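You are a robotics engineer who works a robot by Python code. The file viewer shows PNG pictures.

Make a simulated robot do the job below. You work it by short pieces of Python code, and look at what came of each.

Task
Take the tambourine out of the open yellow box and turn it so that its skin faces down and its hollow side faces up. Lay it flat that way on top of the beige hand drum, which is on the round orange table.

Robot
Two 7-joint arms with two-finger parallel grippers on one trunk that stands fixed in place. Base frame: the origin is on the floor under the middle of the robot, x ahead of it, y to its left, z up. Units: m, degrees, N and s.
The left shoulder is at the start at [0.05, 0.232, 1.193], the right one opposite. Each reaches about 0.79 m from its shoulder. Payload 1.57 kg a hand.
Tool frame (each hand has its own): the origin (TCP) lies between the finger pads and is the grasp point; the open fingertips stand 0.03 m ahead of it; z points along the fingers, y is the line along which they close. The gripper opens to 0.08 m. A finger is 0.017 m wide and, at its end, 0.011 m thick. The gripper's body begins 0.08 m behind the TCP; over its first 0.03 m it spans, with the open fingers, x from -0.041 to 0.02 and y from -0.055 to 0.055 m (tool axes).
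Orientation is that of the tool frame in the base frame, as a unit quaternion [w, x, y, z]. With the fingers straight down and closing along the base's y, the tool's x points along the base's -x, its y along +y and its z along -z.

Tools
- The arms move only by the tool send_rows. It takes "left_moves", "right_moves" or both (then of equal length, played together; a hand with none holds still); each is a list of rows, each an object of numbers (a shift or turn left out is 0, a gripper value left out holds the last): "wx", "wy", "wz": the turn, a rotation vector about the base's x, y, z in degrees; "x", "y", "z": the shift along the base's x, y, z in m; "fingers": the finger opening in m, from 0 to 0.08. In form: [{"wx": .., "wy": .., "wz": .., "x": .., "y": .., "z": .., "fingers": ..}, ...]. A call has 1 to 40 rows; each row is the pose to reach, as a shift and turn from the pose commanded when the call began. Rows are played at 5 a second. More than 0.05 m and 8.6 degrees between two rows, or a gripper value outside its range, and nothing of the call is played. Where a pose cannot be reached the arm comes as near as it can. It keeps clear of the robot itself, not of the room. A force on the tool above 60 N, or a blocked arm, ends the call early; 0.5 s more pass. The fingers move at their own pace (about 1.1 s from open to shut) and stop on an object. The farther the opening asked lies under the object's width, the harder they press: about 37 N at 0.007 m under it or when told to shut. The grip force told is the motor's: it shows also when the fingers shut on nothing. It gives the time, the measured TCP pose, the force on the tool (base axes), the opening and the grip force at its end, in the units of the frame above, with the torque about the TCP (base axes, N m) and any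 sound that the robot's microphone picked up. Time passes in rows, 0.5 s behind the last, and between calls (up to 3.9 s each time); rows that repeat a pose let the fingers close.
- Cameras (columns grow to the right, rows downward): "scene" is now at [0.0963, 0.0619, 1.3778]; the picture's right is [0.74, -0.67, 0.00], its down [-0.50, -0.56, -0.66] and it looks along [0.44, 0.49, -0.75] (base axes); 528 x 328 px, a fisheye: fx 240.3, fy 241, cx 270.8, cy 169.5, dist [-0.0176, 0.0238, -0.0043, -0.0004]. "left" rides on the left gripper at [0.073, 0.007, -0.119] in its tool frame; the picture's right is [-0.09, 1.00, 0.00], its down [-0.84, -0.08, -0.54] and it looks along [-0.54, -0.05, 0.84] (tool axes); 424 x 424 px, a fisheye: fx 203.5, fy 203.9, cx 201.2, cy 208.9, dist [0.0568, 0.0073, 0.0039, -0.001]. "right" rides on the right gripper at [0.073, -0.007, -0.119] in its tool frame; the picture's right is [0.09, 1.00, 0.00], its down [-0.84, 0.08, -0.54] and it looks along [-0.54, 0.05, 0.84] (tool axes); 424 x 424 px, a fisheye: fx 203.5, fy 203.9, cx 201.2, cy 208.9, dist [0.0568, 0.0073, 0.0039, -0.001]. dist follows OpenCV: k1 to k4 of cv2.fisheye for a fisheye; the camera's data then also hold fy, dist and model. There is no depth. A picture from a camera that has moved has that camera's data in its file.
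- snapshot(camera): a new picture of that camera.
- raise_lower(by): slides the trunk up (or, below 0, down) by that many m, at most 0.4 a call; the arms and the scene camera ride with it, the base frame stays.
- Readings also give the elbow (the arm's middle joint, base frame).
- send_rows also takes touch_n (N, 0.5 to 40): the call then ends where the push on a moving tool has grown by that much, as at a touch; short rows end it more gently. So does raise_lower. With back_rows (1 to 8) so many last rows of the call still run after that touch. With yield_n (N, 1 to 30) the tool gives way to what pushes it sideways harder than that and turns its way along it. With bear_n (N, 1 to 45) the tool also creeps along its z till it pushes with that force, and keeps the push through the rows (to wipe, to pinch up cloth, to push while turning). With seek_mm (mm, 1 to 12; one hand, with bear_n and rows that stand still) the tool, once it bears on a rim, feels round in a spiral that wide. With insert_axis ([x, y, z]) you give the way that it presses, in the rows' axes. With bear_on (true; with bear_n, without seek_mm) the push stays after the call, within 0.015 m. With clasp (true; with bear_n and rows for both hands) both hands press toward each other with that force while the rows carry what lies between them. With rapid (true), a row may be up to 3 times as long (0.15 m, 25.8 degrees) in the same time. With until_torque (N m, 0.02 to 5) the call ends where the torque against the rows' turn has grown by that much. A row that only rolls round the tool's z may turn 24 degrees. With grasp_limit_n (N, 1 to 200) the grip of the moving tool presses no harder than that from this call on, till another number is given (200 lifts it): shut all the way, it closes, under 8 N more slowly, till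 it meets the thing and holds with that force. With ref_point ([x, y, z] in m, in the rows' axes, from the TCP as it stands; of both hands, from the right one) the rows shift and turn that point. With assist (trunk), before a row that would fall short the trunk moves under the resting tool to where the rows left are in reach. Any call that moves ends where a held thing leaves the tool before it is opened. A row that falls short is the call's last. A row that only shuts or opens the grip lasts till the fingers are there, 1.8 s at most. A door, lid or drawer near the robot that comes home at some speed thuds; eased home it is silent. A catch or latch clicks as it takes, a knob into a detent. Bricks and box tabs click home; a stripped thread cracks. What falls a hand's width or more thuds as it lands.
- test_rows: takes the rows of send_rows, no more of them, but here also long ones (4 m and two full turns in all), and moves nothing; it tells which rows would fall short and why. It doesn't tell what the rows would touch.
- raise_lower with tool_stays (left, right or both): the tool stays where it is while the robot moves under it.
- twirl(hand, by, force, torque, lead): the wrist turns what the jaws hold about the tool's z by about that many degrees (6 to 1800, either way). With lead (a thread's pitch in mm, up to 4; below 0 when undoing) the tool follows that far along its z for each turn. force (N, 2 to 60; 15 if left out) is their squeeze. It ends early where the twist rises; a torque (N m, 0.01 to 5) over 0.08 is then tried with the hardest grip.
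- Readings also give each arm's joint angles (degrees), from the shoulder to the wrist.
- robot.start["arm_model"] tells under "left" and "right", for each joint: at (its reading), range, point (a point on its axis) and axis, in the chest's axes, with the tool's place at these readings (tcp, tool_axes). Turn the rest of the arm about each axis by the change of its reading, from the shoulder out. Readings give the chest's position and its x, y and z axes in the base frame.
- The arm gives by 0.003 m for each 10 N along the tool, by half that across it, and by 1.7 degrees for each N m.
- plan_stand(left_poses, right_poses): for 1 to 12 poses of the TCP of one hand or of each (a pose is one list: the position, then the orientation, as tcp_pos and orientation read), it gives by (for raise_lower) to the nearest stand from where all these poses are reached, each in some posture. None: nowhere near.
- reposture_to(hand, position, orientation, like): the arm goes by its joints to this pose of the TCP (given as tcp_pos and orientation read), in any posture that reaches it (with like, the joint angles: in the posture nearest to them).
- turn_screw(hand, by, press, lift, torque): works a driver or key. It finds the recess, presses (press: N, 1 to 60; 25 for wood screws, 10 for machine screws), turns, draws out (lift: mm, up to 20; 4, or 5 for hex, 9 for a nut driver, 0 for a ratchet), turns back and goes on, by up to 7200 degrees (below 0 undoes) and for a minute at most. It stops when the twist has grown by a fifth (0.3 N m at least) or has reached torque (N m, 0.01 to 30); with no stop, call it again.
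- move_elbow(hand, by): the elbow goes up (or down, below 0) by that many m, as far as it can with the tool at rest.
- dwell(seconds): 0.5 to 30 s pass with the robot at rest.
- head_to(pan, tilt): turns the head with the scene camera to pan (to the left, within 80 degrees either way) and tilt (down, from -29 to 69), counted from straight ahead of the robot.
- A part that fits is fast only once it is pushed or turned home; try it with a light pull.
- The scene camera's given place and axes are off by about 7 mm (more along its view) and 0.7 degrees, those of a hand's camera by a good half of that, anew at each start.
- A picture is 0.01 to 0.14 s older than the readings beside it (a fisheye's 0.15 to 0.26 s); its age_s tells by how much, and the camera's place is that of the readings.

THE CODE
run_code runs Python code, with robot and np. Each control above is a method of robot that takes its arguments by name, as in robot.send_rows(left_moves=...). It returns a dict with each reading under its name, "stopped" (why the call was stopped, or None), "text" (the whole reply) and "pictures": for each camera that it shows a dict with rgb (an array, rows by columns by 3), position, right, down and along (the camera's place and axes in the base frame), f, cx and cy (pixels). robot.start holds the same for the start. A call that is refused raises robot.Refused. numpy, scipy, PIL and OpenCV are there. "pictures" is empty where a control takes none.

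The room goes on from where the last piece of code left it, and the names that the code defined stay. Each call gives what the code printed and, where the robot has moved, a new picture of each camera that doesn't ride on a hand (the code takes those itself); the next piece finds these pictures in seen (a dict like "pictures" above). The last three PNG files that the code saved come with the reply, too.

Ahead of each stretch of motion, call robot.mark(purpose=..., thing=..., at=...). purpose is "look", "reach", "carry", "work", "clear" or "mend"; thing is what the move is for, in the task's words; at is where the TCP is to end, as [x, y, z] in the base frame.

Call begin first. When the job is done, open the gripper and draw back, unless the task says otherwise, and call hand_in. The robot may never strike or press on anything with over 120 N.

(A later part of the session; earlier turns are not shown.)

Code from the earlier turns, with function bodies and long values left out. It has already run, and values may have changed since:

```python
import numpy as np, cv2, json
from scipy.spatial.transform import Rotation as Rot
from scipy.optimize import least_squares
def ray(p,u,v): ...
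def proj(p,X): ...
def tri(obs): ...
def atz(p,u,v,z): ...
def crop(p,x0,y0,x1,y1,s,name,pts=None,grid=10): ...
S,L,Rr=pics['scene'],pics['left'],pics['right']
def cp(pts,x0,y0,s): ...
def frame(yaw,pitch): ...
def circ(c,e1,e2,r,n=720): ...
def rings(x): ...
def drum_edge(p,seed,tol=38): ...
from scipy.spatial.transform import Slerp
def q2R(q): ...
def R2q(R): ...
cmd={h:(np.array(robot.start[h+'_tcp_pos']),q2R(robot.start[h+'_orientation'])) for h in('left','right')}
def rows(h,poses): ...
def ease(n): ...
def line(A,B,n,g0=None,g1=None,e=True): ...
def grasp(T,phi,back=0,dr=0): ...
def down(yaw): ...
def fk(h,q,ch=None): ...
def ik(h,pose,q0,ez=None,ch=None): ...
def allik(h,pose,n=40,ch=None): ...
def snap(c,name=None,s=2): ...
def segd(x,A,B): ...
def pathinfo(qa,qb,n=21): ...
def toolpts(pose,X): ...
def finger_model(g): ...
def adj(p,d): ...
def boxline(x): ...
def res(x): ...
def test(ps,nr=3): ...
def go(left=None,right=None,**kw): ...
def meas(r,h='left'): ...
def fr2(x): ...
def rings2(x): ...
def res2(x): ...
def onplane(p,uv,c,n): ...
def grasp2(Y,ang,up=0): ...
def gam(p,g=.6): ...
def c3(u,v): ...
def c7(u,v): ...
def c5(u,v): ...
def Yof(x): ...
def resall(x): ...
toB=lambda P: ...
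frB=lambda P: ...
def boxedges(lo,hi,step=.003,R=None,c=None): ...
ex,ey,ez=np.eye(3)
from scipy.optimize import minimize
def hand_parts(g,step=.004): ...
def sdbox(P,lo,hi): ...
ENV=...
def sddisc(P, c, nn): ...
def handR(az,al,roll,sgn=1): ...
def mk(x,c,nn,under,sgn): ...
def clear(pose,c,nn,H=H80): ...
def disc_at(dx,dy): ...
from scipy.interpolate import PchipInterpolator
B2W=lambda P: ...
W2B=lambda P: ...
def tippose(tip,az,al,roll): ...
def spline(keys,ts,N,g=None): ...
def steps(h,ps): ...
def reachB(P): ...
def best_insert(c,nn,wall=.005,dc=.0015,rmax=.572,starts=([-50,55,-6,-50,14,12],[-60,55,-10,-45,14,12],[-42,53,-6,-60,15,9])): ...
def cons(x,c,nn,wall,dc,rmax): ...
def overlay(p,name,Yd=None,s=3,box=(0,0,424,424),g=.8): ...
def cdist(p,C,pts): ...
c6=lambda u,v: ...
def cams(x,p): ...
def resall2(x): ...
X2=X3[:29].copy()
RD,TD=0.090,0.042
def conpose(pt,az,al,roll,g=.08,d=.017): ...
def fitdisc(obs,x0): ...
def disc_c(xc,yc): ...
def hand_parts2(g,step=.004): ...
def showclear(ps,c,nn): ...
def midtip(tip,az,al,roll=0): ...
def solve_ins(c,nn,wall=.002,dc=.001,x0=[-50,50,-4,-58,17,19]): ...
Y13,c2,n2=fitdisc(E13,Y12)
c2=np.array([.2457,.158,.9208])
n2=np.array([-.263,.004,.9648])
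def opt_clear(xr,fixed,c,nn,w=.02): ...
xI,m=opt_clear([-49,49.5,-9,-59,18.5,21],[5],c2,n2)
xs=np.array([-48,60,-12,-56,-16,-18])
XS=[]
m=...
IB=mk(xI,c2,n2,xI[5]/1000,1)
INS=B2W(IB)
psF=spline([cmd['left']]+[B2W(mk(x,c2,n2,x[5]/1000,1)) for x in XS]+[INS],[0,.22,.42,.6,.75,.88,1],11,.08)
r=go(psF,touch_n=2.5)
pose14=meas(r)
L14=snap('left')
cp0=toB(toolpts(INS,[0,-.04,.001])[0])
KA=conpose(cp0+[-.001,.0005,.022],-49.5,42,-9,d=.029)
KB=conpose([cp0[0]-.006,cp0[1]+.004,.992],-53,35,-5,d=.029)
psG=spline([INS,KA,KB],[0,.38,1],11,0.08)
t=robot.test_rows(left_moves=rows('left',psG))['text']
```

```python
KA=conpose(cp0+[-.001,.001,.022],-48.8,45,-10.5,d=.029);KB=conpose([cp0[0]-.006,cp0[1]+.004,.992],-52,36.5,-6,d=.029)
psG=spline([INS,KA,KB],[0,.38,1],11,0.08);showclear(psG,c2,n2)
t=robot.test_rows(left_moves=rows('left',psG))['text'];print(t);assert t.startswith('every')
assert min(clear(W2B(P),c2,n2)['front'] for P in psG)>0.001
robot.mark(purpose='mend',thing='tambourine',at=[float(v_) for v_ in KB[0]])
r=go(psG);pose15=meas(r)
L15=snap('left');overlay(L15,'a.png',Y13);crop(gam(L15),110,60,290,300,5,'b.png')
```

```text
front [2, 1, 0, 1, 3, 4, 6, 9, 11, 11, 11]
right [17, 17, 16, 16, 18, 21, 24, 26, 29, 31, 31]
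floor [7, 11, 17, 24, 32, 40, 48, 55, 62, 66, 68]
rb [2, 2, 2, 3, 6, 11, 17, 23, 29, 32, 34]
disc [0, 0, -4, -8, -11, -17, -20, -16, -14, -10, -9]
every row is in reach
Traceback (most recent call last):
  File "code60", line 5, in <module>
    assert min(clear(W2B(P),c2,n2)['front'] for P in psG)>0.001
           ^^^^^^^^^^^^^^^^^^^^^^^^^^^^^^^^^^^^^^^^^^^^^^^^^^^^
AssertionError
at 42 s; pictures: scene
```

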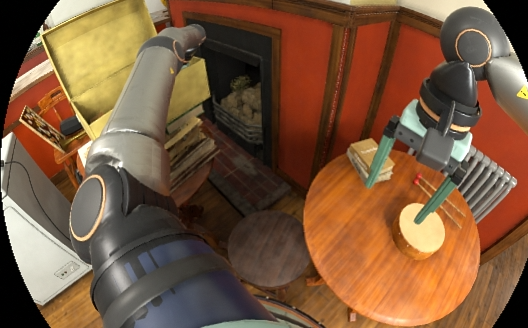

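```python
psG=[]
for s in ease(11):
    w=np.clip((s-.25)/.75,0,1)**1.2
    psG.append(conpose(cp0+np.array([-.006*w,.001*s+.003*w,.059*s]),xI[0]+(-52-xI[0])*w,xI[1]+(36.5-xI[1])*w,xI[2]+(-6-xI[2])*w,d=.029)+(.08,))
showclear(psG,c2,n2)
t=robot.test_rows(left_moves=rows('left',psG))['text'];print(t);assert t.startswith('every')
assert min(clear(W2B(P),c2,n2)['front'] for P in psG)>0.001
robot.mark(purpose='mend',thing='tambourine',at=[float(v_) for v_ in psG[-1][0]])
r=go(psG);pose15=meas(r)
L15=snap('left');overlay(L15,'a.png',Y13);crop(gam(L15),110,60,290,300,5,'b.png')
```

```text
front [2, 2, 2, 4, 6, 8, 10, 11, 12, 11, 11]
right [17, 17, 18, 20, 22, 24, 26, 28, 30, 31, 32]
floor [7, 11, 16, 24, 32, 40, 49, 56, 62, 66, 68]
rb [2, 2, 2, 2, 5, 11, 17, 23, 29, 32, 34]
disc [0, -1, -4, -7, -11, -17, -19, -16, -15, -10, -9]
every row is in reach
time_s: 45.0
left_tcp_pos: [0.2874, 0.7841, 1.0248]
left_orientation: [-0.156, -0.4, 0.799, 0.421]
left_ft_force: [0.7, -0.7, -1.3]
left_wrist_torque: [-0.04, -0.02, 0.01]
left_finger_gap: 0.0797
left_grip_force: 0.5
left_joint angles: [-59.4, 130.0, -10.4, 32.3, 112.6, -83.0, 16.2]
left_elbow: [0.2233, 0.4609, 1.1916]
right_tcp_pos: [0.342, 0.0605, 1.0623]
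right_orientation: [-0.001, 0.0, 1.0, 0.001]
right_ft_force: [1.1, -0.4, 0.2]
right_wrist_torque: [-0.02, 0.03, 0.03]
right_finger_gap: 0.0799
right_grip_force: 0.1
right_joint angles: [108.7, 1.1, -79.1, 88.5, -71.2, 101.1, -89.0]
right_elbow: [0.327, -0.2171, 1.213]
left joints allow a turn about the tool's z of: [190.0, -160.0]
trunk travel left (down, up): [-0.282, 0.161]
chest position: [-0.0001, 0.0014, 1.1142]
chest axes: [[1.0, 0.0, 0.0], [0.0, 1.0, 0.0001], [0.0, -0.0001, 1.0]]
head pan, tilt: [47.7, 48.6]
at 45 s; pictures: scene, a.png, b.png
```

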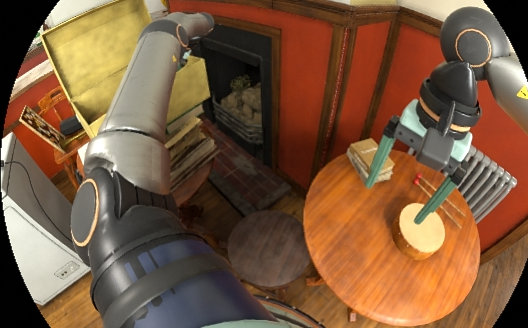

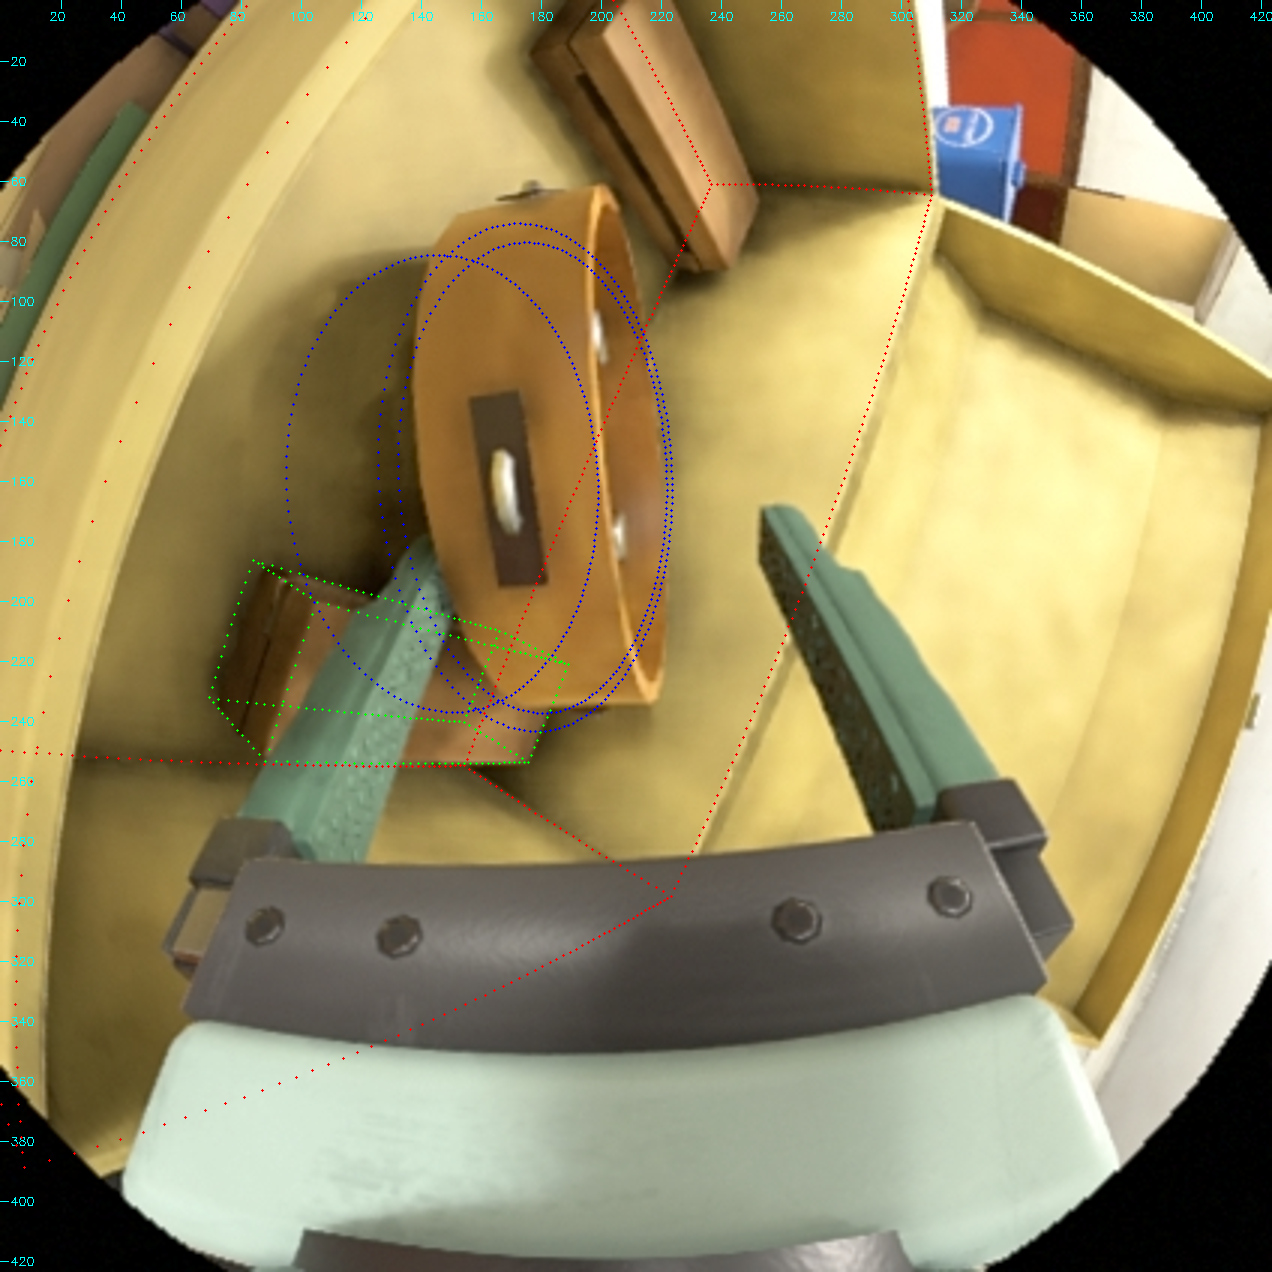

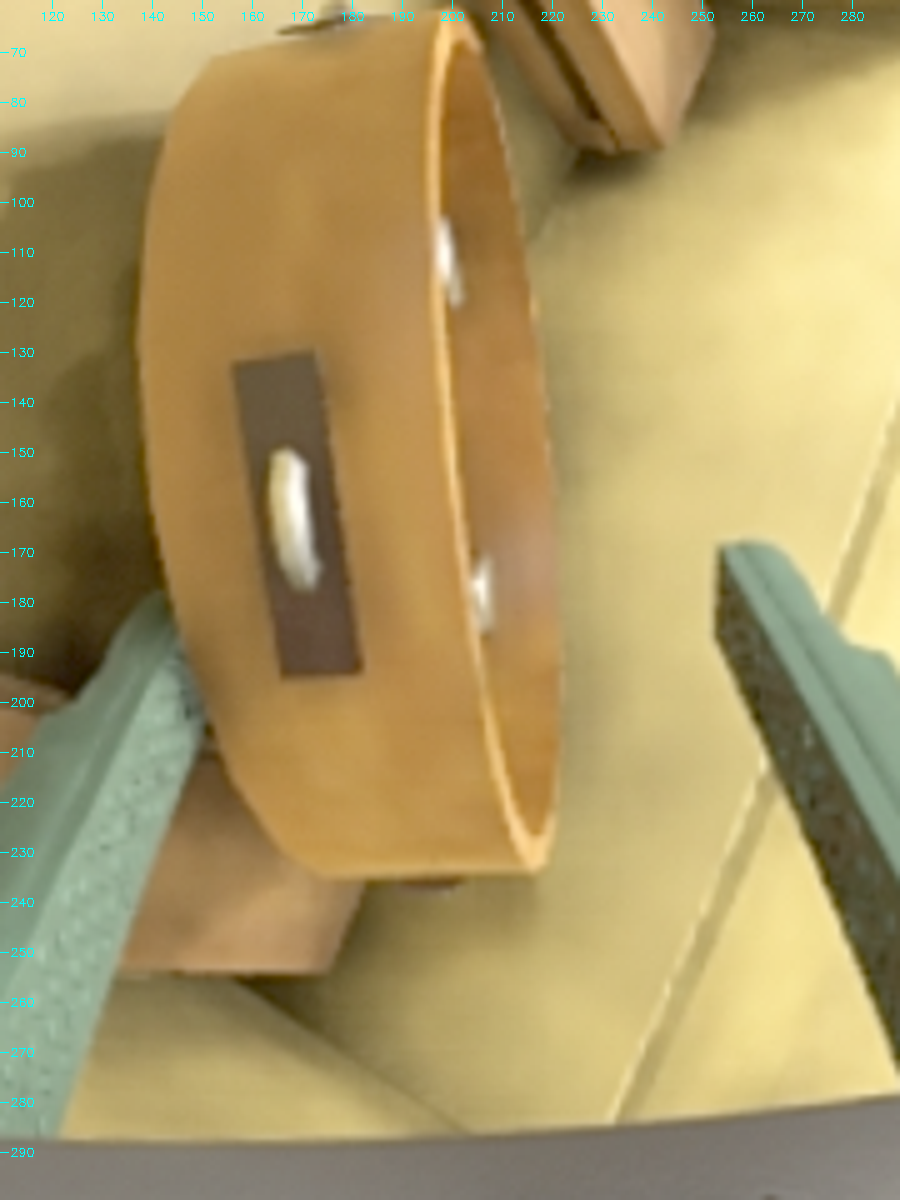

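```python
E15=[(L15,'fm',cp([(452,28),(437,90),(433,180),(440,320),(452,450),(470,590),(493,740),(515,820),(535,855),(553,800),(560,680),(552,480),(535,300),(510,150),(482,65)],110,60,5)),
 (L15,'bo',cp([(210,62),(172,118),(147,205),(137,330),(150,500),(180,630),(225,765),(280,840),(320,876)],110,60,5))]
n_=pose15[1].apply(ey);c_=toolpts(pose15,[0.01,0,.10])[0]
Y15,c3_,n3=fitdisc(E15,np.r_[c_,n_[0]/n_[2],n_[1]/n_[2]])
def intool(pose,c,nn):
    PB=W2B(pose);ct=PB[1].inv().apply(c-PB[0]);nt=PB[1].inv().apply(nn)
    print('tool: bottom centre',ct,'n',nt,'tip depth',RD-np.hypot(ct[0],ct[2]-.03));return ct,nt
intool(pose15,c3_,n3)
print('max y',(c3_+n3*TD)[1]+RD*np.sqrt(1-n3[1]**2),'tilt az',np.degrees(np.arctan2(-n3[1],-n3[0])))
```

```text
rms 0.4554262223585871 bottom centre B [0.2338 0.1523 0.9423] n B [-0.4197  0.2908  0.8598] tilt 30.70260424127099 lowest z 0.8963202083195966
tool: bottom centre [ 0.0047 -0.0281  0.1   ] n [ 0.0446  0.9915 -0.1222] tip depth 0.01980300916820099
max y 0.2505893244039843 tilt az -34.72116871107144
at 45 s; pictures: none, as the robot has not moved
```

```python
st=cmd['left'];P=(st[0]+st[1].apply([0,-.001,.004]),st[1])
ps=line(st,P,4,.08,.04,e=False)+[P+(0.0,),P+(0.0,),P+(0.0,)]
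robot.mark(purpose='mend',thing='tambourine',at=[float(v_) for v_ in P[0]])
r=go(ps);pose16=meas(r)
L16=snap('left');overlay(L16,'a.png',Y15);crop(gam(L16),110,50,290,300,5,'b.png')
```

```text
time_s: 46.8
left_tcp_pos: [0.2864, 0.7852, 1.0223]
left_orientation: [-0.156, -0.398, 0.798, 0.424]
left_ft_force: [0.5, -0.1, 2.4]
left_mean force: [0.27, -0.46, 1.6]
left_wrist_torque: [0.19, 0.17, -0.06]
left_finger_gap: 0.0416
left_grip_force: 36.4
left_joint angles: [-59.2, 129.8, -10.7, 33.1, 112.1, -82.4, 17.0]
left_elbow: [0.2201, 0.462, 1.1916]
right_tcp_pos: [0.3421, 0.0603, 1.0629]
right_orientation: [-0.001, 0.0, 1.0, 0.001]
right_ft_force: [-0.3, -0.1, -0.1]
right_mean force: [-0.17, 0.18, -0.02]
right_wrist_torque: [0.01, -0.02, 0.01]
right_finger_gap: 0.0799
right_grip_force: 0.0
right_joint angles: [108.7, 1.1, -79.1, 88.5, -71.2, 101.1, -89.0]
right_elbow: [0.327, -0.2171, 1.213]
left joints allow a turn about the tool's z of: [190.0, -160.0]
trunk travel left (down, up): [-0.282, 0.161]
chest position: [-0.0001, 0.0013, 1.1142]
chest axes: [[1.0, 0.0, -0.0001], [0.0, 1.0, 0.0001], [0.0001, -0.0001, 1.0]]
head pan, tilt: [47.7, 48.6]
at 47 s; pictures: scene, a.png, b.png
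```

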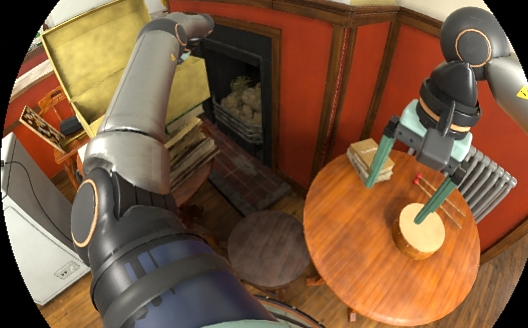

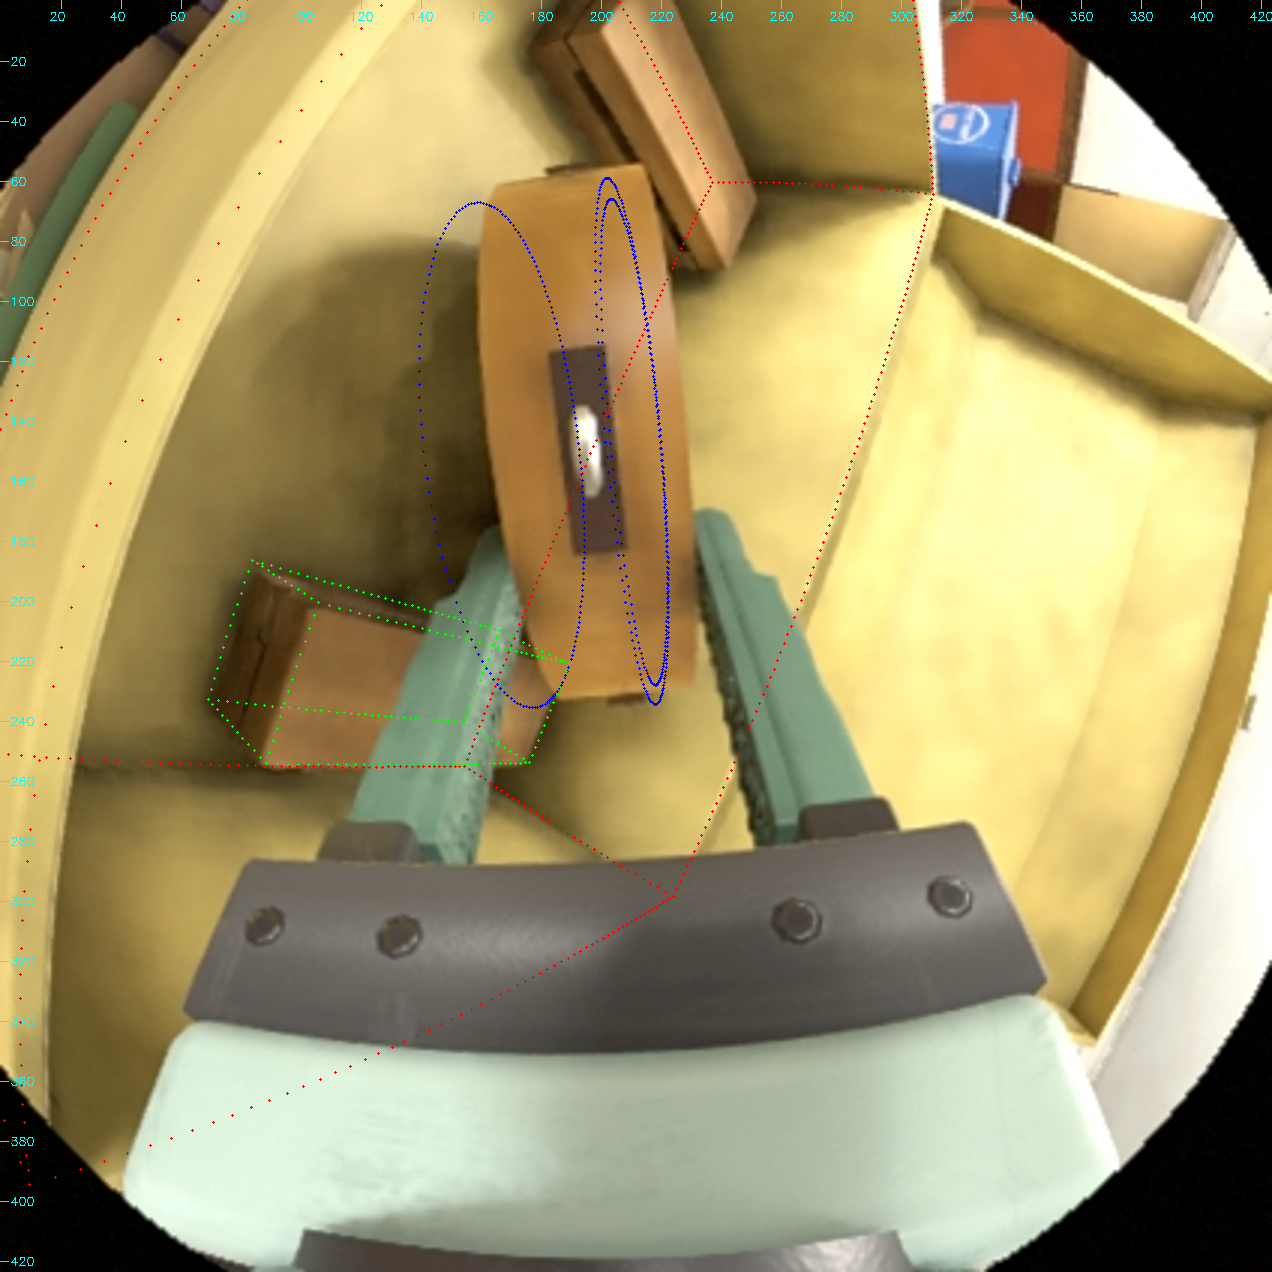

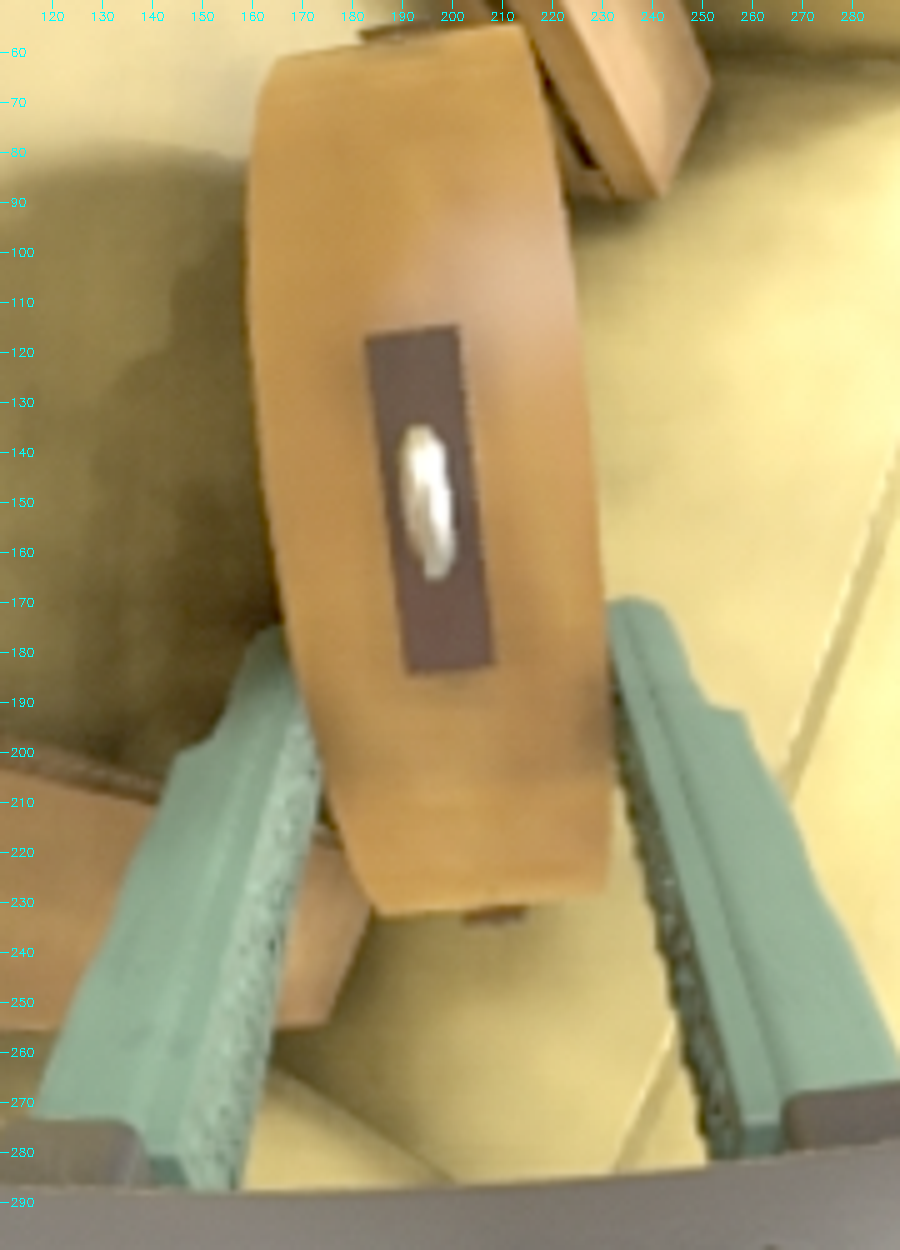

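```python
def fit_inhand(p,pose,top,bot,x0=[.01,0,.098,0,0]):
    pc=cams(X2,p)
    def cs(x):
        nn=np.array([x[3],1,x[4]]);nn/=np.linalg.norm(nn);u=np.cross(nn,ez);u/=np.linalg.norm(u);v=np.cross(nn,u)
        return [toolpts(pose,circ(x[:3]+s*nn*.021,u,v,.090)) for s in(1,-1)]
    f=least_squares(lambda x:np.r_[cdist(pc,cs(x)[0],top),cdist(pc,cs(x)[1],bot)],x0,x_scale=.01,loss='soft_l1')
    print('in hand',f.x,'rms',np.std(f.fun),'depth',RD-np.hypot(f.x[0],f.x[2]-.03));return f.x,[proj(pc,c[::4]) for c in cs(f.x)]
top=cp([(520,27),(548,100),(567,220),(584,370),(602,550),(612,700),(612,820),(604,895)],110,50,5)
bot=cp([(282,58),(258,100),(246,200),(248,330),(265,520),(290,670),(325,790),(362,895),(385,917)],110,50,5)
HD,pp=fit_inhand(L16,pose16,top,bot)
crop(gam(L16),110,50,290,300,4,'b.png',pts=[(q_,(0,0,255)) for q_ in pp])
S16=snap('scene');R16=snap('right')
crop(R16,110,150,230,250,9,'a.png');crop(S16,370,185,470,275,10,'c.png')
Sc=cams(X2,S);Lc=cams(X2,L)
print('chimney corner floor',atz(Sc,*c3(922,615),0),atz(Lc,440/2,360/2,0),'fireplace floor',atz(Sc,*c3(820,545),0),atz(Lc,560/2,348/2,0),'back',atz(Lc,440/2,465/2,0))
print('table books',tri([(Sc,*c3(1100,462)),(Lc,352/2,498/2),(Rr,490/2,519/2)]))
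```

```text
in hand [ 0.0104  0.0012  0.0925  0.0238 -0.0205] rms 0.3698609711192104 depth 0.026644655563342085
chimney corner floor [0.8784 0.547  0.    ] [0.8865 0.476  0.    ] fireplace floor [0.8499 0.8567 0.    ] [0.8703 0.9125 0.    ] back [1.3631 0.4552 0.    ]
table books (array([0.7869, 0.2619, 0.7632]), [0.0016, 0.0014, 0.0029])
at 47 s; pictures: b.png, a.png, c.png
```

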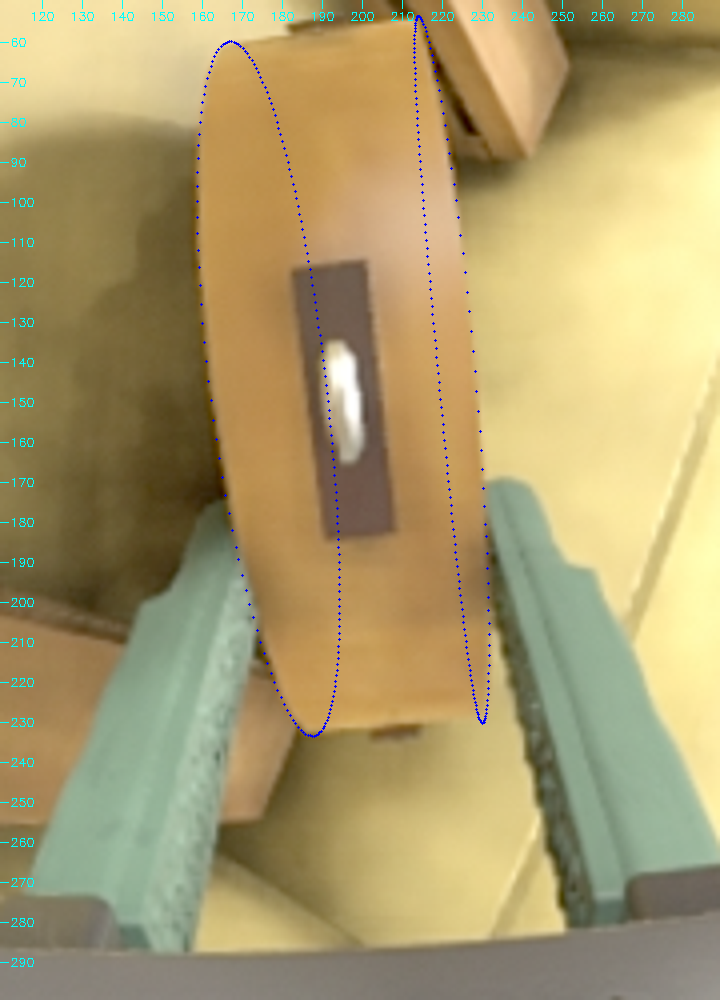

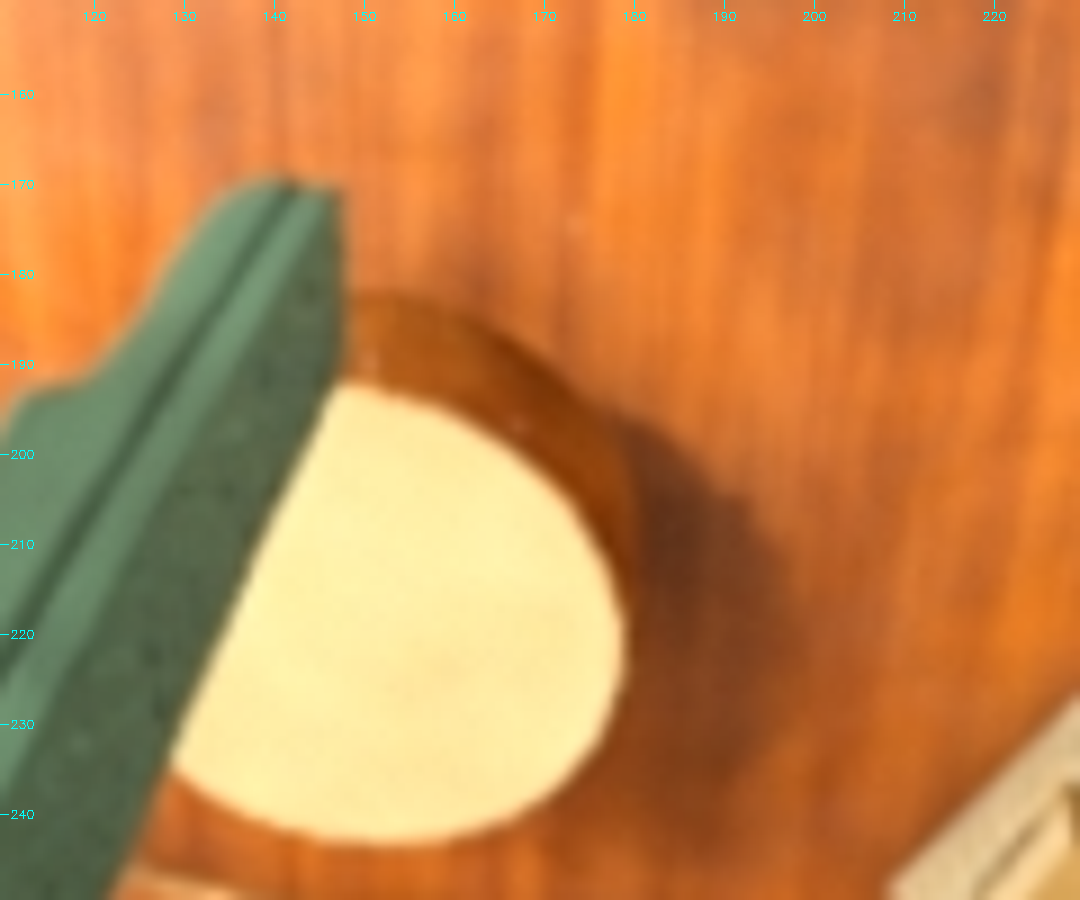

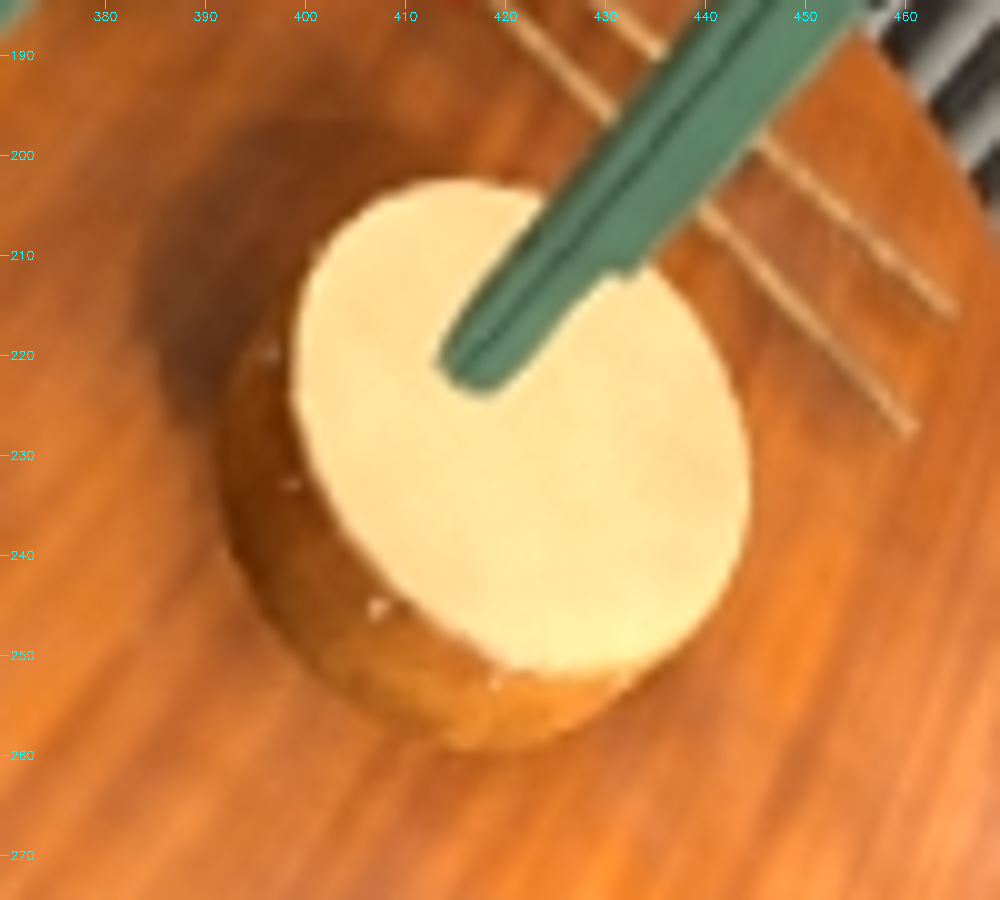

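```python
DT=[(S,cp([(430,140),(330,165),(260,230),(225,340),(240,460),(285,550),(370,635),(500,697),(640,675),(710,600),(745,480),(730,370),(680,270)],370,205,12)),
 (S16,cp([(455,178),(380,198),(315,265),(292,370),(315,470),(365,560),(440,625),(560,675),(660,660),(725,595),(750,490),(735,385),(680,295)],370,185,10)),
 (L,cp([(65,200),(25,220),(8,270),(25,325),(70,372),(140,395),(190,375),(210,325),(195,270),(145,220)],60,150,5)),
 (R16,cp([(360,383),(440,405),(520,455),(585,530),(622,625),(605,730),(545,800),(450,840),(350,845),(260,822),(185,778)],110,150,9))]
DB=[(S,cp([(143,470),(175,590),(240,680),(330,745),(440,768),(520,755)],370,205,12)),(S16,cp([(215,470),(245,580),(320,675),(420,738),(490,750)],370,185,10)),(R16,cp([(385,290),(470,312),(560,375),(620,450)],110,150,9))]
def dc(x,p): return adj(p,X2[8:14]+x[5:11]) if p['rgb'].shape[1]==528 else (adj(p,X2[14:20]+x[11:17]) if p is L else adj(p,x[17:23]))
def dres(x): return np.concatenate([cdist(dc(x,p),circ(x[:3],ex,ey,x[3]),q_)/.4 for p,q_ in DT]+[cdist(dc(x,p),circ(x[:3]-ez*x[4],ex,ey,x[3]),q_)/.6 for p,q_ in DB]+[x[5:11]/([.003]*3+[.003]*3),x[11:17]/([.0012]*3+[.003]*3),x[17:23]/([.004]*3+[.007]*3)])
g=least_squares(dres,np.r_[.575,-.04,.767,.078,.06,np.zeros(18)],x_scale=.01);DR=g.x[:5];print('drum',DR,np.sqrt(np.diag(np.linalg.inv(g.jac.T@g.jac)))[:5],np.std(g.fun))
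st=cmd['left'];print('wrist now',st[0]-st[1].apply(ez)*.21)
def hp(head,pitch): return handR(head+180,pitch,0)
def wpose(w,head,pitch): R=hp(head,pitch);return (np.array(w)+R.apply(ez)*.21,R)
def place(head,off=0,up=0):
    R=hp(head,0);return (DR[:3]+[0,0,.021+up]-R.apply([HD[0],0,HD[2]+off]),R)
UP=(st[0]+[0.005,-.035,.10],hp(130,15))
print('disc low z at UP',toolpts(UP,circ(HD[:3]-ey*.021,ex,ez,.09))[:,2].min())
for head in(-20,-45):
  for mids in ([([.36,.54,1.17],90,10),([.30,.44,1.08],45,5),([.30,.30,.93],5,0)],[([.33,.55,1.17],90,10),([.25,.47,1.08],45,5),([.25,.35,.93],5,0)],[([.30,.57,1.17],80,10),([.20,.50,1.10],35,5),([.22,.38,.93],0,0)]):
    print(head,mids[1],robot.test_rows(left_moves=rows('left',[UP]+[wpose(*m) for m in mids]+[place(head,.02,.04),place(head,.02)]))['text'])
```

```text
drum [ 0.5834 -0.0489  0.7629  0.0812  0.0541] [0.0035 0.0031 0.0045 0.0007 0.0013] 0.6254880689688094
wrist now [0.4087 0.671  1.1465]
disc low z at UP 1.0552034548334526
-20 ([0.3, 0.44, 1.08], 45, 5) every row is in reach
-20 ([0.25, 0.47, 1.08], 45, 5) every row is in reach
-20 ([0.2, 0.5, 1.1], 35, 5) every row is in reach
-45 ([0.3, 0.44, 1.08], 45, 5) left hand would fall short: row 5 (row 5: the arm would meet the robot's body; short by 0.24 m and 239.0 degrees; another posture of the arm reaches the last pose; with assist the robot looks for a place from which the rows are in reach)
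-45 ([0.25, 0.47, 1.08], 45, 5) left hand would fall short: row 5 (row 5: the arm would meet the robot's body; short by 0.271 m and 233.0 degrees; another posture of the arm reaches the last pose; with assist the robot looks for a place from which the rows are in reach)
-45 ([0.2, 0.5, 1.1], 35, 5) left hand would fall short: row 5 (row 5: the arm would meet the robot's body; short by 0.278 m and 234.0 degrees; another posture of the arm reaches the last pose; with assist the robot looks for a place from which the rows are in reach)
at 47 s; pictures: scene
```

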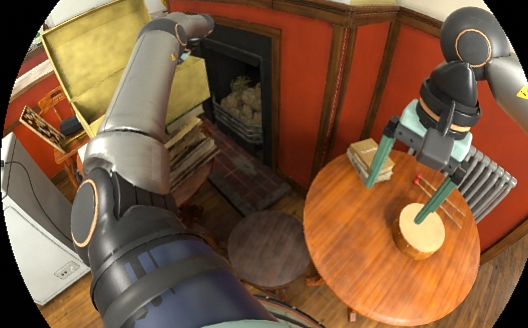

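```python
ENV['back']=([-.02,.2485,.7],[.4,.3,1.25])
def discpts(): return np.vstack([circ(HD[:3]+s*ey*.021,ex,ez,.09,90) for s in(1,-1)])
def carryclear(ps):
    H=np.vstack(list(hand_parts2(.042).values()))
    for nm,Q in(('hand',H),('disc',discpts())):
        for k,b in ENV.items():
            a_=[round(sdbox(toB(toolpts(P,Q)),*b).min()*1000) for P in ps]
            if min(a_)<30: print(nm,k,a_)
st=cmd['left'];UP=(st[0]+[0.005,-.045,.115],hp(128,18));sl=Slerp([0,1],Rot.concatenate([st[1],UP[1]]))
psH=spline([st,(st[0]+[0.002,-.012,.035],sl(.15)),UP],[0,.3,1],11);carryclear([st]+psH)
t=robot.test_rows(left_moves=rows('left',psH))['text'];print(t);assert t.startswith('every')
H42=np.vstack(list(hand_parts2(.042).values()));assert min(sdbox(toB(toolpts(P,H42)),*ENV['front']).min() for P in psH)>.008
robot.mark(purpose='carry',thing='tambourine',at=[float(v_) for v_ in UP[0]])
r=go(psH);pose17=meas(r)
L17=snap('left','a.png',2);crop(gam(L17),110,50,290,300,5,'b.png',pts=[(q_,(0,0,255)) for q_ in pp])
```

```text
hand front [13, 14, 17, 23, 33, 44, 54, 61, 69, 76, 81, 83]
disc back [0, 0, 2, 5, 9, 12, 14, 16, 19, 21, 23, 24]
disc floor [-2, 1, 10, 24, 42, 62, 83, 106, 129, 149, 160, 164]
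disc rb [21, 23, 28, 38, 51, 65, 81, 97, 115, 130, 139, 142]
every row is in reach
time_s: 49.4
left_tcp_pos: [0.2911, 0.741, 1.1358]
left_orientation: [-0.19, -0.263, 0.767, 0.554]
left_ft_force: [0.5, 0.6, -1.5]
left_wrist_torque: [-0.11, -0.13, -0.02]
left_finger_gap: 0.0412
left_grip_force: 35.8
left_joint angles: [-32.4, 135.4, -13.2, 63.8, 81.5, -92.4, 20.9]
left_elbow: [0.177, 0.4408, 1.2779]
right_tcp_pos: [0.3421, 0.0606, 1.063]
right_orientation: [-0.001, 0.0, 1.0, 0.001]
right_ft_force: [-0.3, 0.7, -0.2]
right_wrist_torque: [-0.02, 0.0, -0.04]
right_finger_gap: 0.0799
right_grip_force: 0.1
right_joint angles: [108.7, 1.1, -79.1, 88.5, -71.2, 101.1, -89.0]
right_elbow: [0.327, -0.2171, 1.213]
left joints allow a turn about the tool's z of: [190.0, -150.0]
trunk travel left (down, up): [-0.282, 0.161]
chest position: [-0.0, 0.0016, 1.1143]
chest axes: [[1.0, 0.0, -0.0001], [0.0, 1.0, -0.0002], [0.0001, 0.0002, 1.0]]
head pan, tilt: [47.7, 48.6]
at 49 s; pictures: scene, a.png, b.png
```

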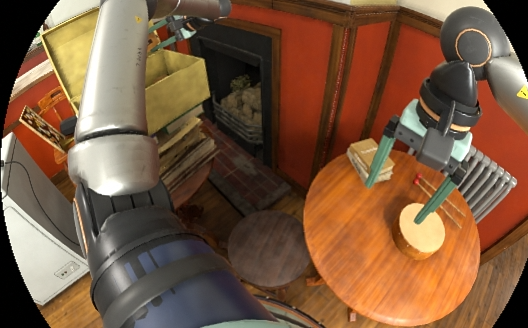

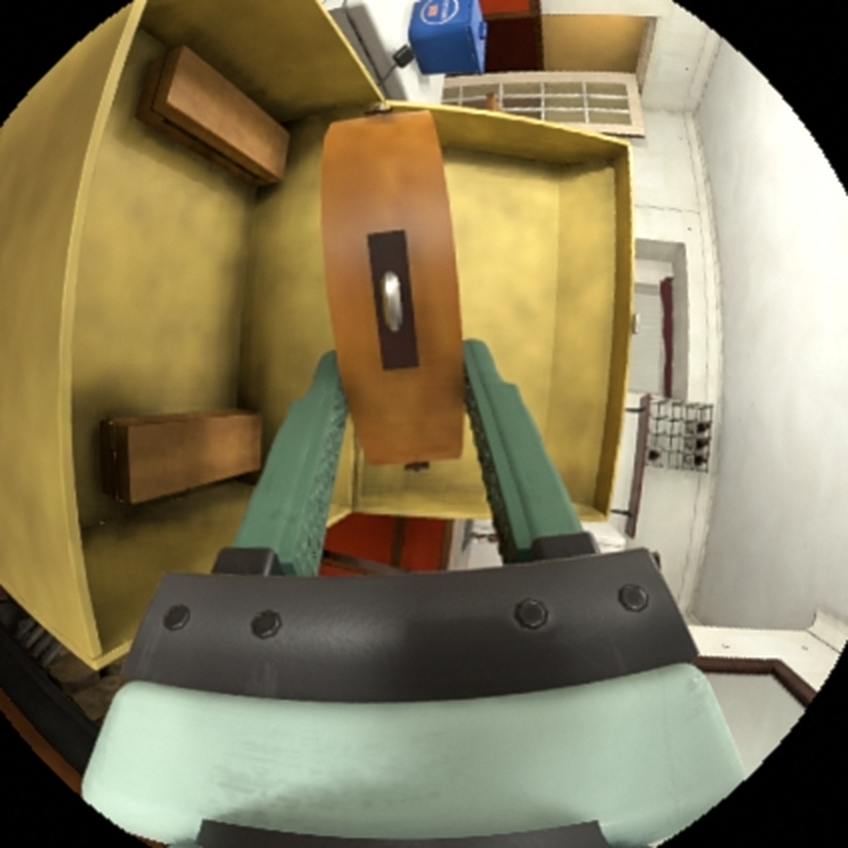

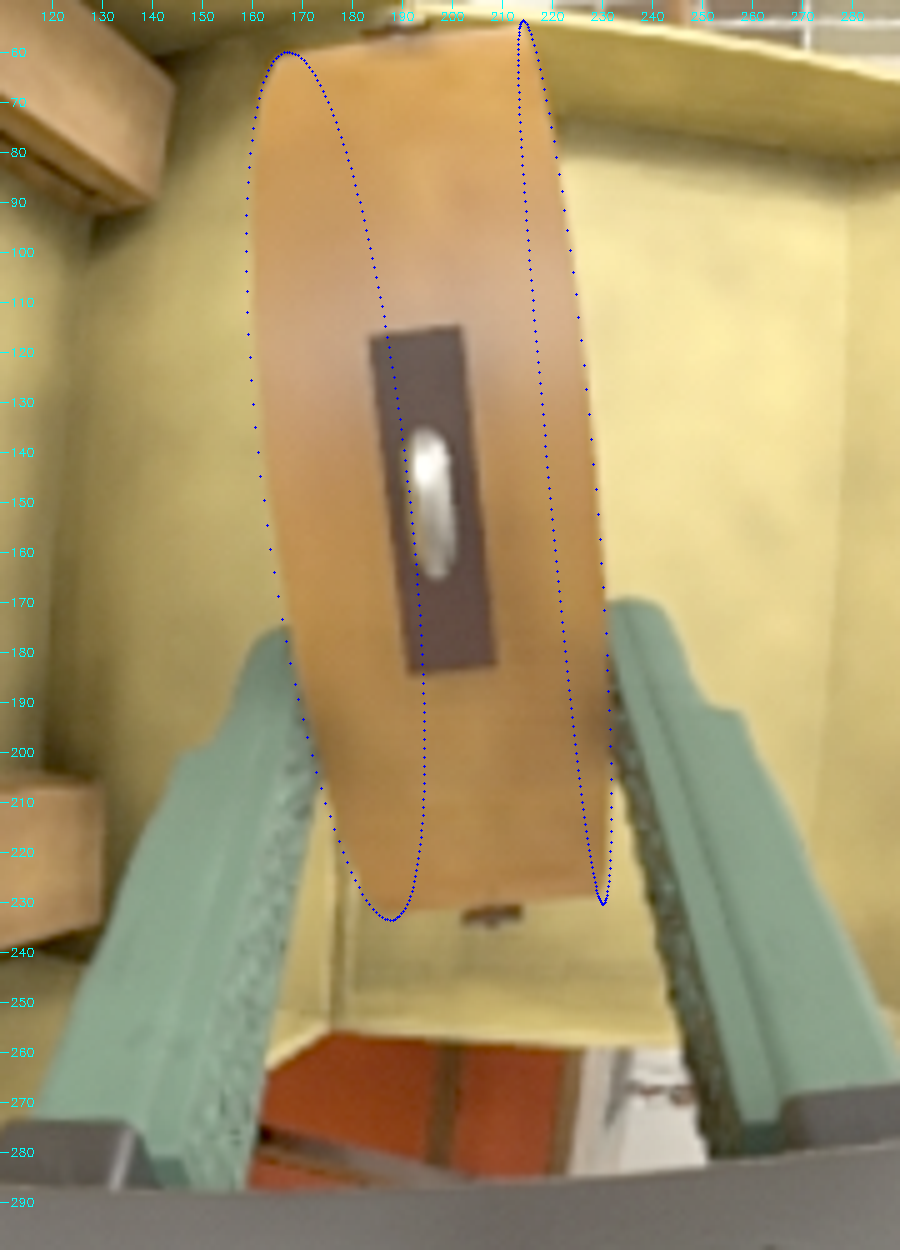

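```python
from scipy.interpolate import CubicSpline
def wpath(keys,N):
    K=np.array(keys,float);d=np.r_[0,np.cumsum(np.linalg.norm(np.diff(K[:,:3],axis=0),axis=1)+np.abs(np.radians(np.diff(K[:,3])))*.25)]
    sp=PchipInterpolator(d/d[-1],K);t=np.arange(1,N+1)/N;a_=5/N
    s=np.where(t<a_,t*t/(2*a_),np.where(t>1-a_,1-a_-(1-t)**2/(2*a_),t-a_/2))/(1-a_)
    return [wpose(k[:3],k[3],k[4]) for k in sp(s)]
HEAD=-30;PL=place(HEAD,.026);AB=place(HEAD,.026,.025);w=lambda P:list(P[0]-P[1].apply(ez)*.21)
CAND={}
for nm,mids in dict(a=[[.36,.53,1.18,90,14],[.30,.44,1.09,45,8],[.30,.29,.92,3,2]],b=[[.34,.54,1.18,90,14],[.26,.46,1.09,45,8],[.27,.32,.92,3,2]],c=[[.39,.51,1.18,90,14],[.34,.42,1.09,45,8],[.32,.28,.92,3,2]]).items():
    ps=wpath([w(UP)+[128,18]]+mids+[w(AB)+[HEAD,0]],36);CAND[nm]=ps
    print(nm,steps('left',ps),robot.test_rows(left_moves=rows('left',ps+[PL,place(HEAD,.065),place(HEAD,.026),place(HEAD,.09,.06)]))['text']);carryclear(ps)
    D=np.array([toolpts(P,discpts()) for P in ps]);print(' max x',D[...,0].max(),'low z',np.round(D[-14:,:,2].min(1),3),'centre',np.round(D[-14::3].mean(1),2).tolist())
    q=np.array(r['left_joint angles'])
    for i,P in enumerate(ps):
        q,e,el=ik('left',P,q)
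        if i%4==3: print('   ',np.round(q),round(e,2),np.round(el,2))
```

```text
a (np.float64(0.0394), np.float64(6.8)) every row is in reach
disc front [87, 90, 94, 98, 100, 99, 94, 87, 77, 67, 60, 51, 40, 27, 13, 9, 41, 75, 109, 143, 178, 214, 250, 287, 324, 362, 400, 439, 478, 518, 558, 594, 622, 642, 654, 658]
disc right [98, 94, 86, 76, 63, 51, 42, 37, 34, 31, 27, 23, 19, 14, 8, 8, 41, 74, 108, 143, 178, 214, 250, 286, 323, 361, 400, 439, 478, 518, 557, 594, 622, 642, 654, 658]
disc back [22, 19, 14, 9, 6, 7, 13, 22, 35, 52, 72, 96, 124, 155, 189, 225, 262, 299, 336, 374, 412, 450, 488, 526, 565, 605, 645, 685, 725, 766, 806, 843, 872, 892, 904, 908]
 max x 0.6929255799173852 low z [0.918 0.904 0.89  0.877 0.864 0.852 0.84  0.828 0.817 0.807 0.799 0.793 0.79  0.789] centre [[0.59, 0.41, 0.94], [0.6, 0.29, 0.9], [0.6, 0.16, 0.86], [0.58, 0.03, 0.83], [0.56, -0.03, 0.81]]
    [-26. 136. -16.  73.  75. -85.  22.] 0.0 [0.16 0.44 1.29]
    [-15. 136. -22.  91.  57. -69.  27.] 0.0 [0.12 0.44 1.31]
    [ -7. 134. -26. 108.  32. -61.  38.] 0.0 [0.09 0.45 1.31]
    [ -8. 126. -25. 120.   7. -63.  45.] 0.0 [0.09 0.48 1.28]
    [-30. 118.  -6. 124. -14. -70.  47.] 0.0 [0.14 0.49 1.22]
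    [-65. 130.  14. 122. -27. -82.  56.] 0.0 [0.23 0.46 1.18]
    [-66. 147.  13. 124. -30. -80.  62.] 5.65 [0.29 0.39 1.2 ]
    [-66. 147.  22. 127. -37. -64.  57.] 13.22 [0.29 0.39 1.2 ]
    [-66. 147.  25. 127. -39. -57.  55.] 16.63 [0.29 0.39 1.2 ]
b (np.float64(0.0409), np.float64(6.72)) every row is in reach
hand front [83, 84, 85, 86, 85, 83, 79, 74, 67, 58, 48, 37, 26, 24, 44, 71, 101, 116, 132, 150, 170, 191, 213, 236, 261, 288, 316, 346, 378, 410, 442, 466, 486, 500, 508, 511]
disc front [87, 91, 95, 100, 104, 104, 100, 93, 84, 71, 58, 50, 42, 29, 16, 2, 0, 35, 71, 108, 146, 184, 222, 260, 299, 339, 380, 422, 464, 506, 550, 589, 619, 641, 654, 658]
disc right [99, 95, 89, 80, 68, 56, 46, 39, 35, 31, 26, 20, 15, 8, 2, -2, 0, 34, 71, 108, 145, 183, 222, 260, 299, 339, 380, 421, 464, 506, 549, 588, 619, 641, 654, 658]
disc back [22, 18, 12, 5, 0, -1, 2, 9, 20, 34, 53, 74, 99, 128, 159, 194, 230, 268, 306, 345, 384, 424, 463, 503, 544, 585, 626, 669, 712, 755, 799, 838, 869, 891, 904, 908]
 max x 0.6667168235962627 low z [0.913 0.898 0.885 0.872 0.86  0.848 0.836 0.825 0.815 0.805 0.798 0.793 0.79  0.789] centre [[0.56, 0.42, 0.94], [0.58, 0.3, 0.9], [0.58, 0.17, 0.86], [0.57, 0.04, 0.83], [0.56, -0.03, 0.81]]
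    [-25. 135. -17.  73.  74. -84.  22.] 0.0 [0.15 0.45 1.29]
    [-11. 135. -26.  92.  56. -67.  27.] 0.0 [0.11 0.45 1.31]
    [  1. 134. -35. 111.  28. -58.  38.] 0.0 [0.06 0.45 1.31]
    [  6. 126. -40. 124.  -0. -59.  46.] 0.0 [0.05 0.48 1.28]
    [ -3. 107. -32. 128. -23. -64.  40.] 0.0 [0.07 0.52 1.19]
    [ -1.  75. -33. 125. -43. -53.  19.] 0.0 [0.07 0.51 1.03]
    [  7.  53. -46. 119. -57. -41.  11.] 0.0 [0.09 0.46 0.93]
    [ 13.  33. -57. 105. -69. -31.   9.] 0.0 [0.12 0.38 0.87]
    [ 16.  25. -61.  98. -74. -28.  11.] 0.0 [0.14 0.34 0.85]
c (np.float64(0.039), np.float64(6.69)) left hand would fall short: row 25, 26, 27, 28, 29, 30, 31, 32, 33, 34, 35, 36, 37, 38, 39, 40 (row 25: joint 1, 2 at its end (1 is at the shoulder); short by 0.005 m and 1.0 degrees; another posture of the arm reaches the last pose; with assist the robot looks for a place from which the rows are in reach)
disc front [87, 89, 92, 94, 94, 91, 86, 79, 75, 69, 60, 49, 37, 25, 27, 51, 80, 110, 141, 173, 205, 238, 271, 305, 340, 375, 411, 448, 485, 523, 561, 596, 623, 642, 654, 658]
disc right [98, 92, 83, 71, 57, 46, 39, 36, 35, 33, 32, 30, 27, 24, 27, 50, 79, 109, 141, 172, 205, 238, 271, 305, 339, 375, 411, 448, 485, 523, 561, 596, 623, 642, 654, 658]
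disc back [23, 21, 19, 18, 19, 24, 33, 45, 60, 78, 101, 127, 157, 188, 222, 256, 291, 327, 363, 398, 434, 470, 506, 542, 579, 617, 655, 693, 732, 771, 810, 845, 873, 892, 904, 908]
 max x 0.7121755691380453 low z [0.92  0.905 0.891 0.878 0.865 0.853 0.841 0.829 0.817 0.807 0.799 0.794 0.79  0.789] centre [[0.62, 0.4, 0.95], [0.62, 0.28, 0.9], [0.61, 0.15, 0.86], [0.58, 0.03, 0.83], [0.56, -0.03, 0.81]]
    [-28. 136. -14.  72.  76. -86.  22.] 0.0 [0.17 0.44 1.29]
    [-22. 138. -16.  88.  61. -71.  27.] 0.0 [0.15 0.43 1.31]
    [-18. 136. -16. 103.  39. -63.  37.] 0.0 [0.13 0.44 1.31]
    [-21. 131. -12. 115.  13. -64.  47.] 0.0 [0.14 0.46 1.28]
    [-40. 129.  -0. 120.  -7. -72.  55.] 0.0 [0.18 0.46 1.25]
    [-64. 139.  13. 119. -20. -83.  61.] 0.0 [0.26 0.42 1.19]
    [-66. 147.  15. 123. -29. -78.  62.] 5.88 [0.29 0.39 1.2 ]
    [-66. 147.  22. 126. -37. -63.  57.] 13.31 [0.29 0.39 1.2 ]
    [-66. 147.  25. 127. -39. -57.  55.] 16.63 [0.29 0.39 1.2 ]
at 49 s; pictures: scene
```

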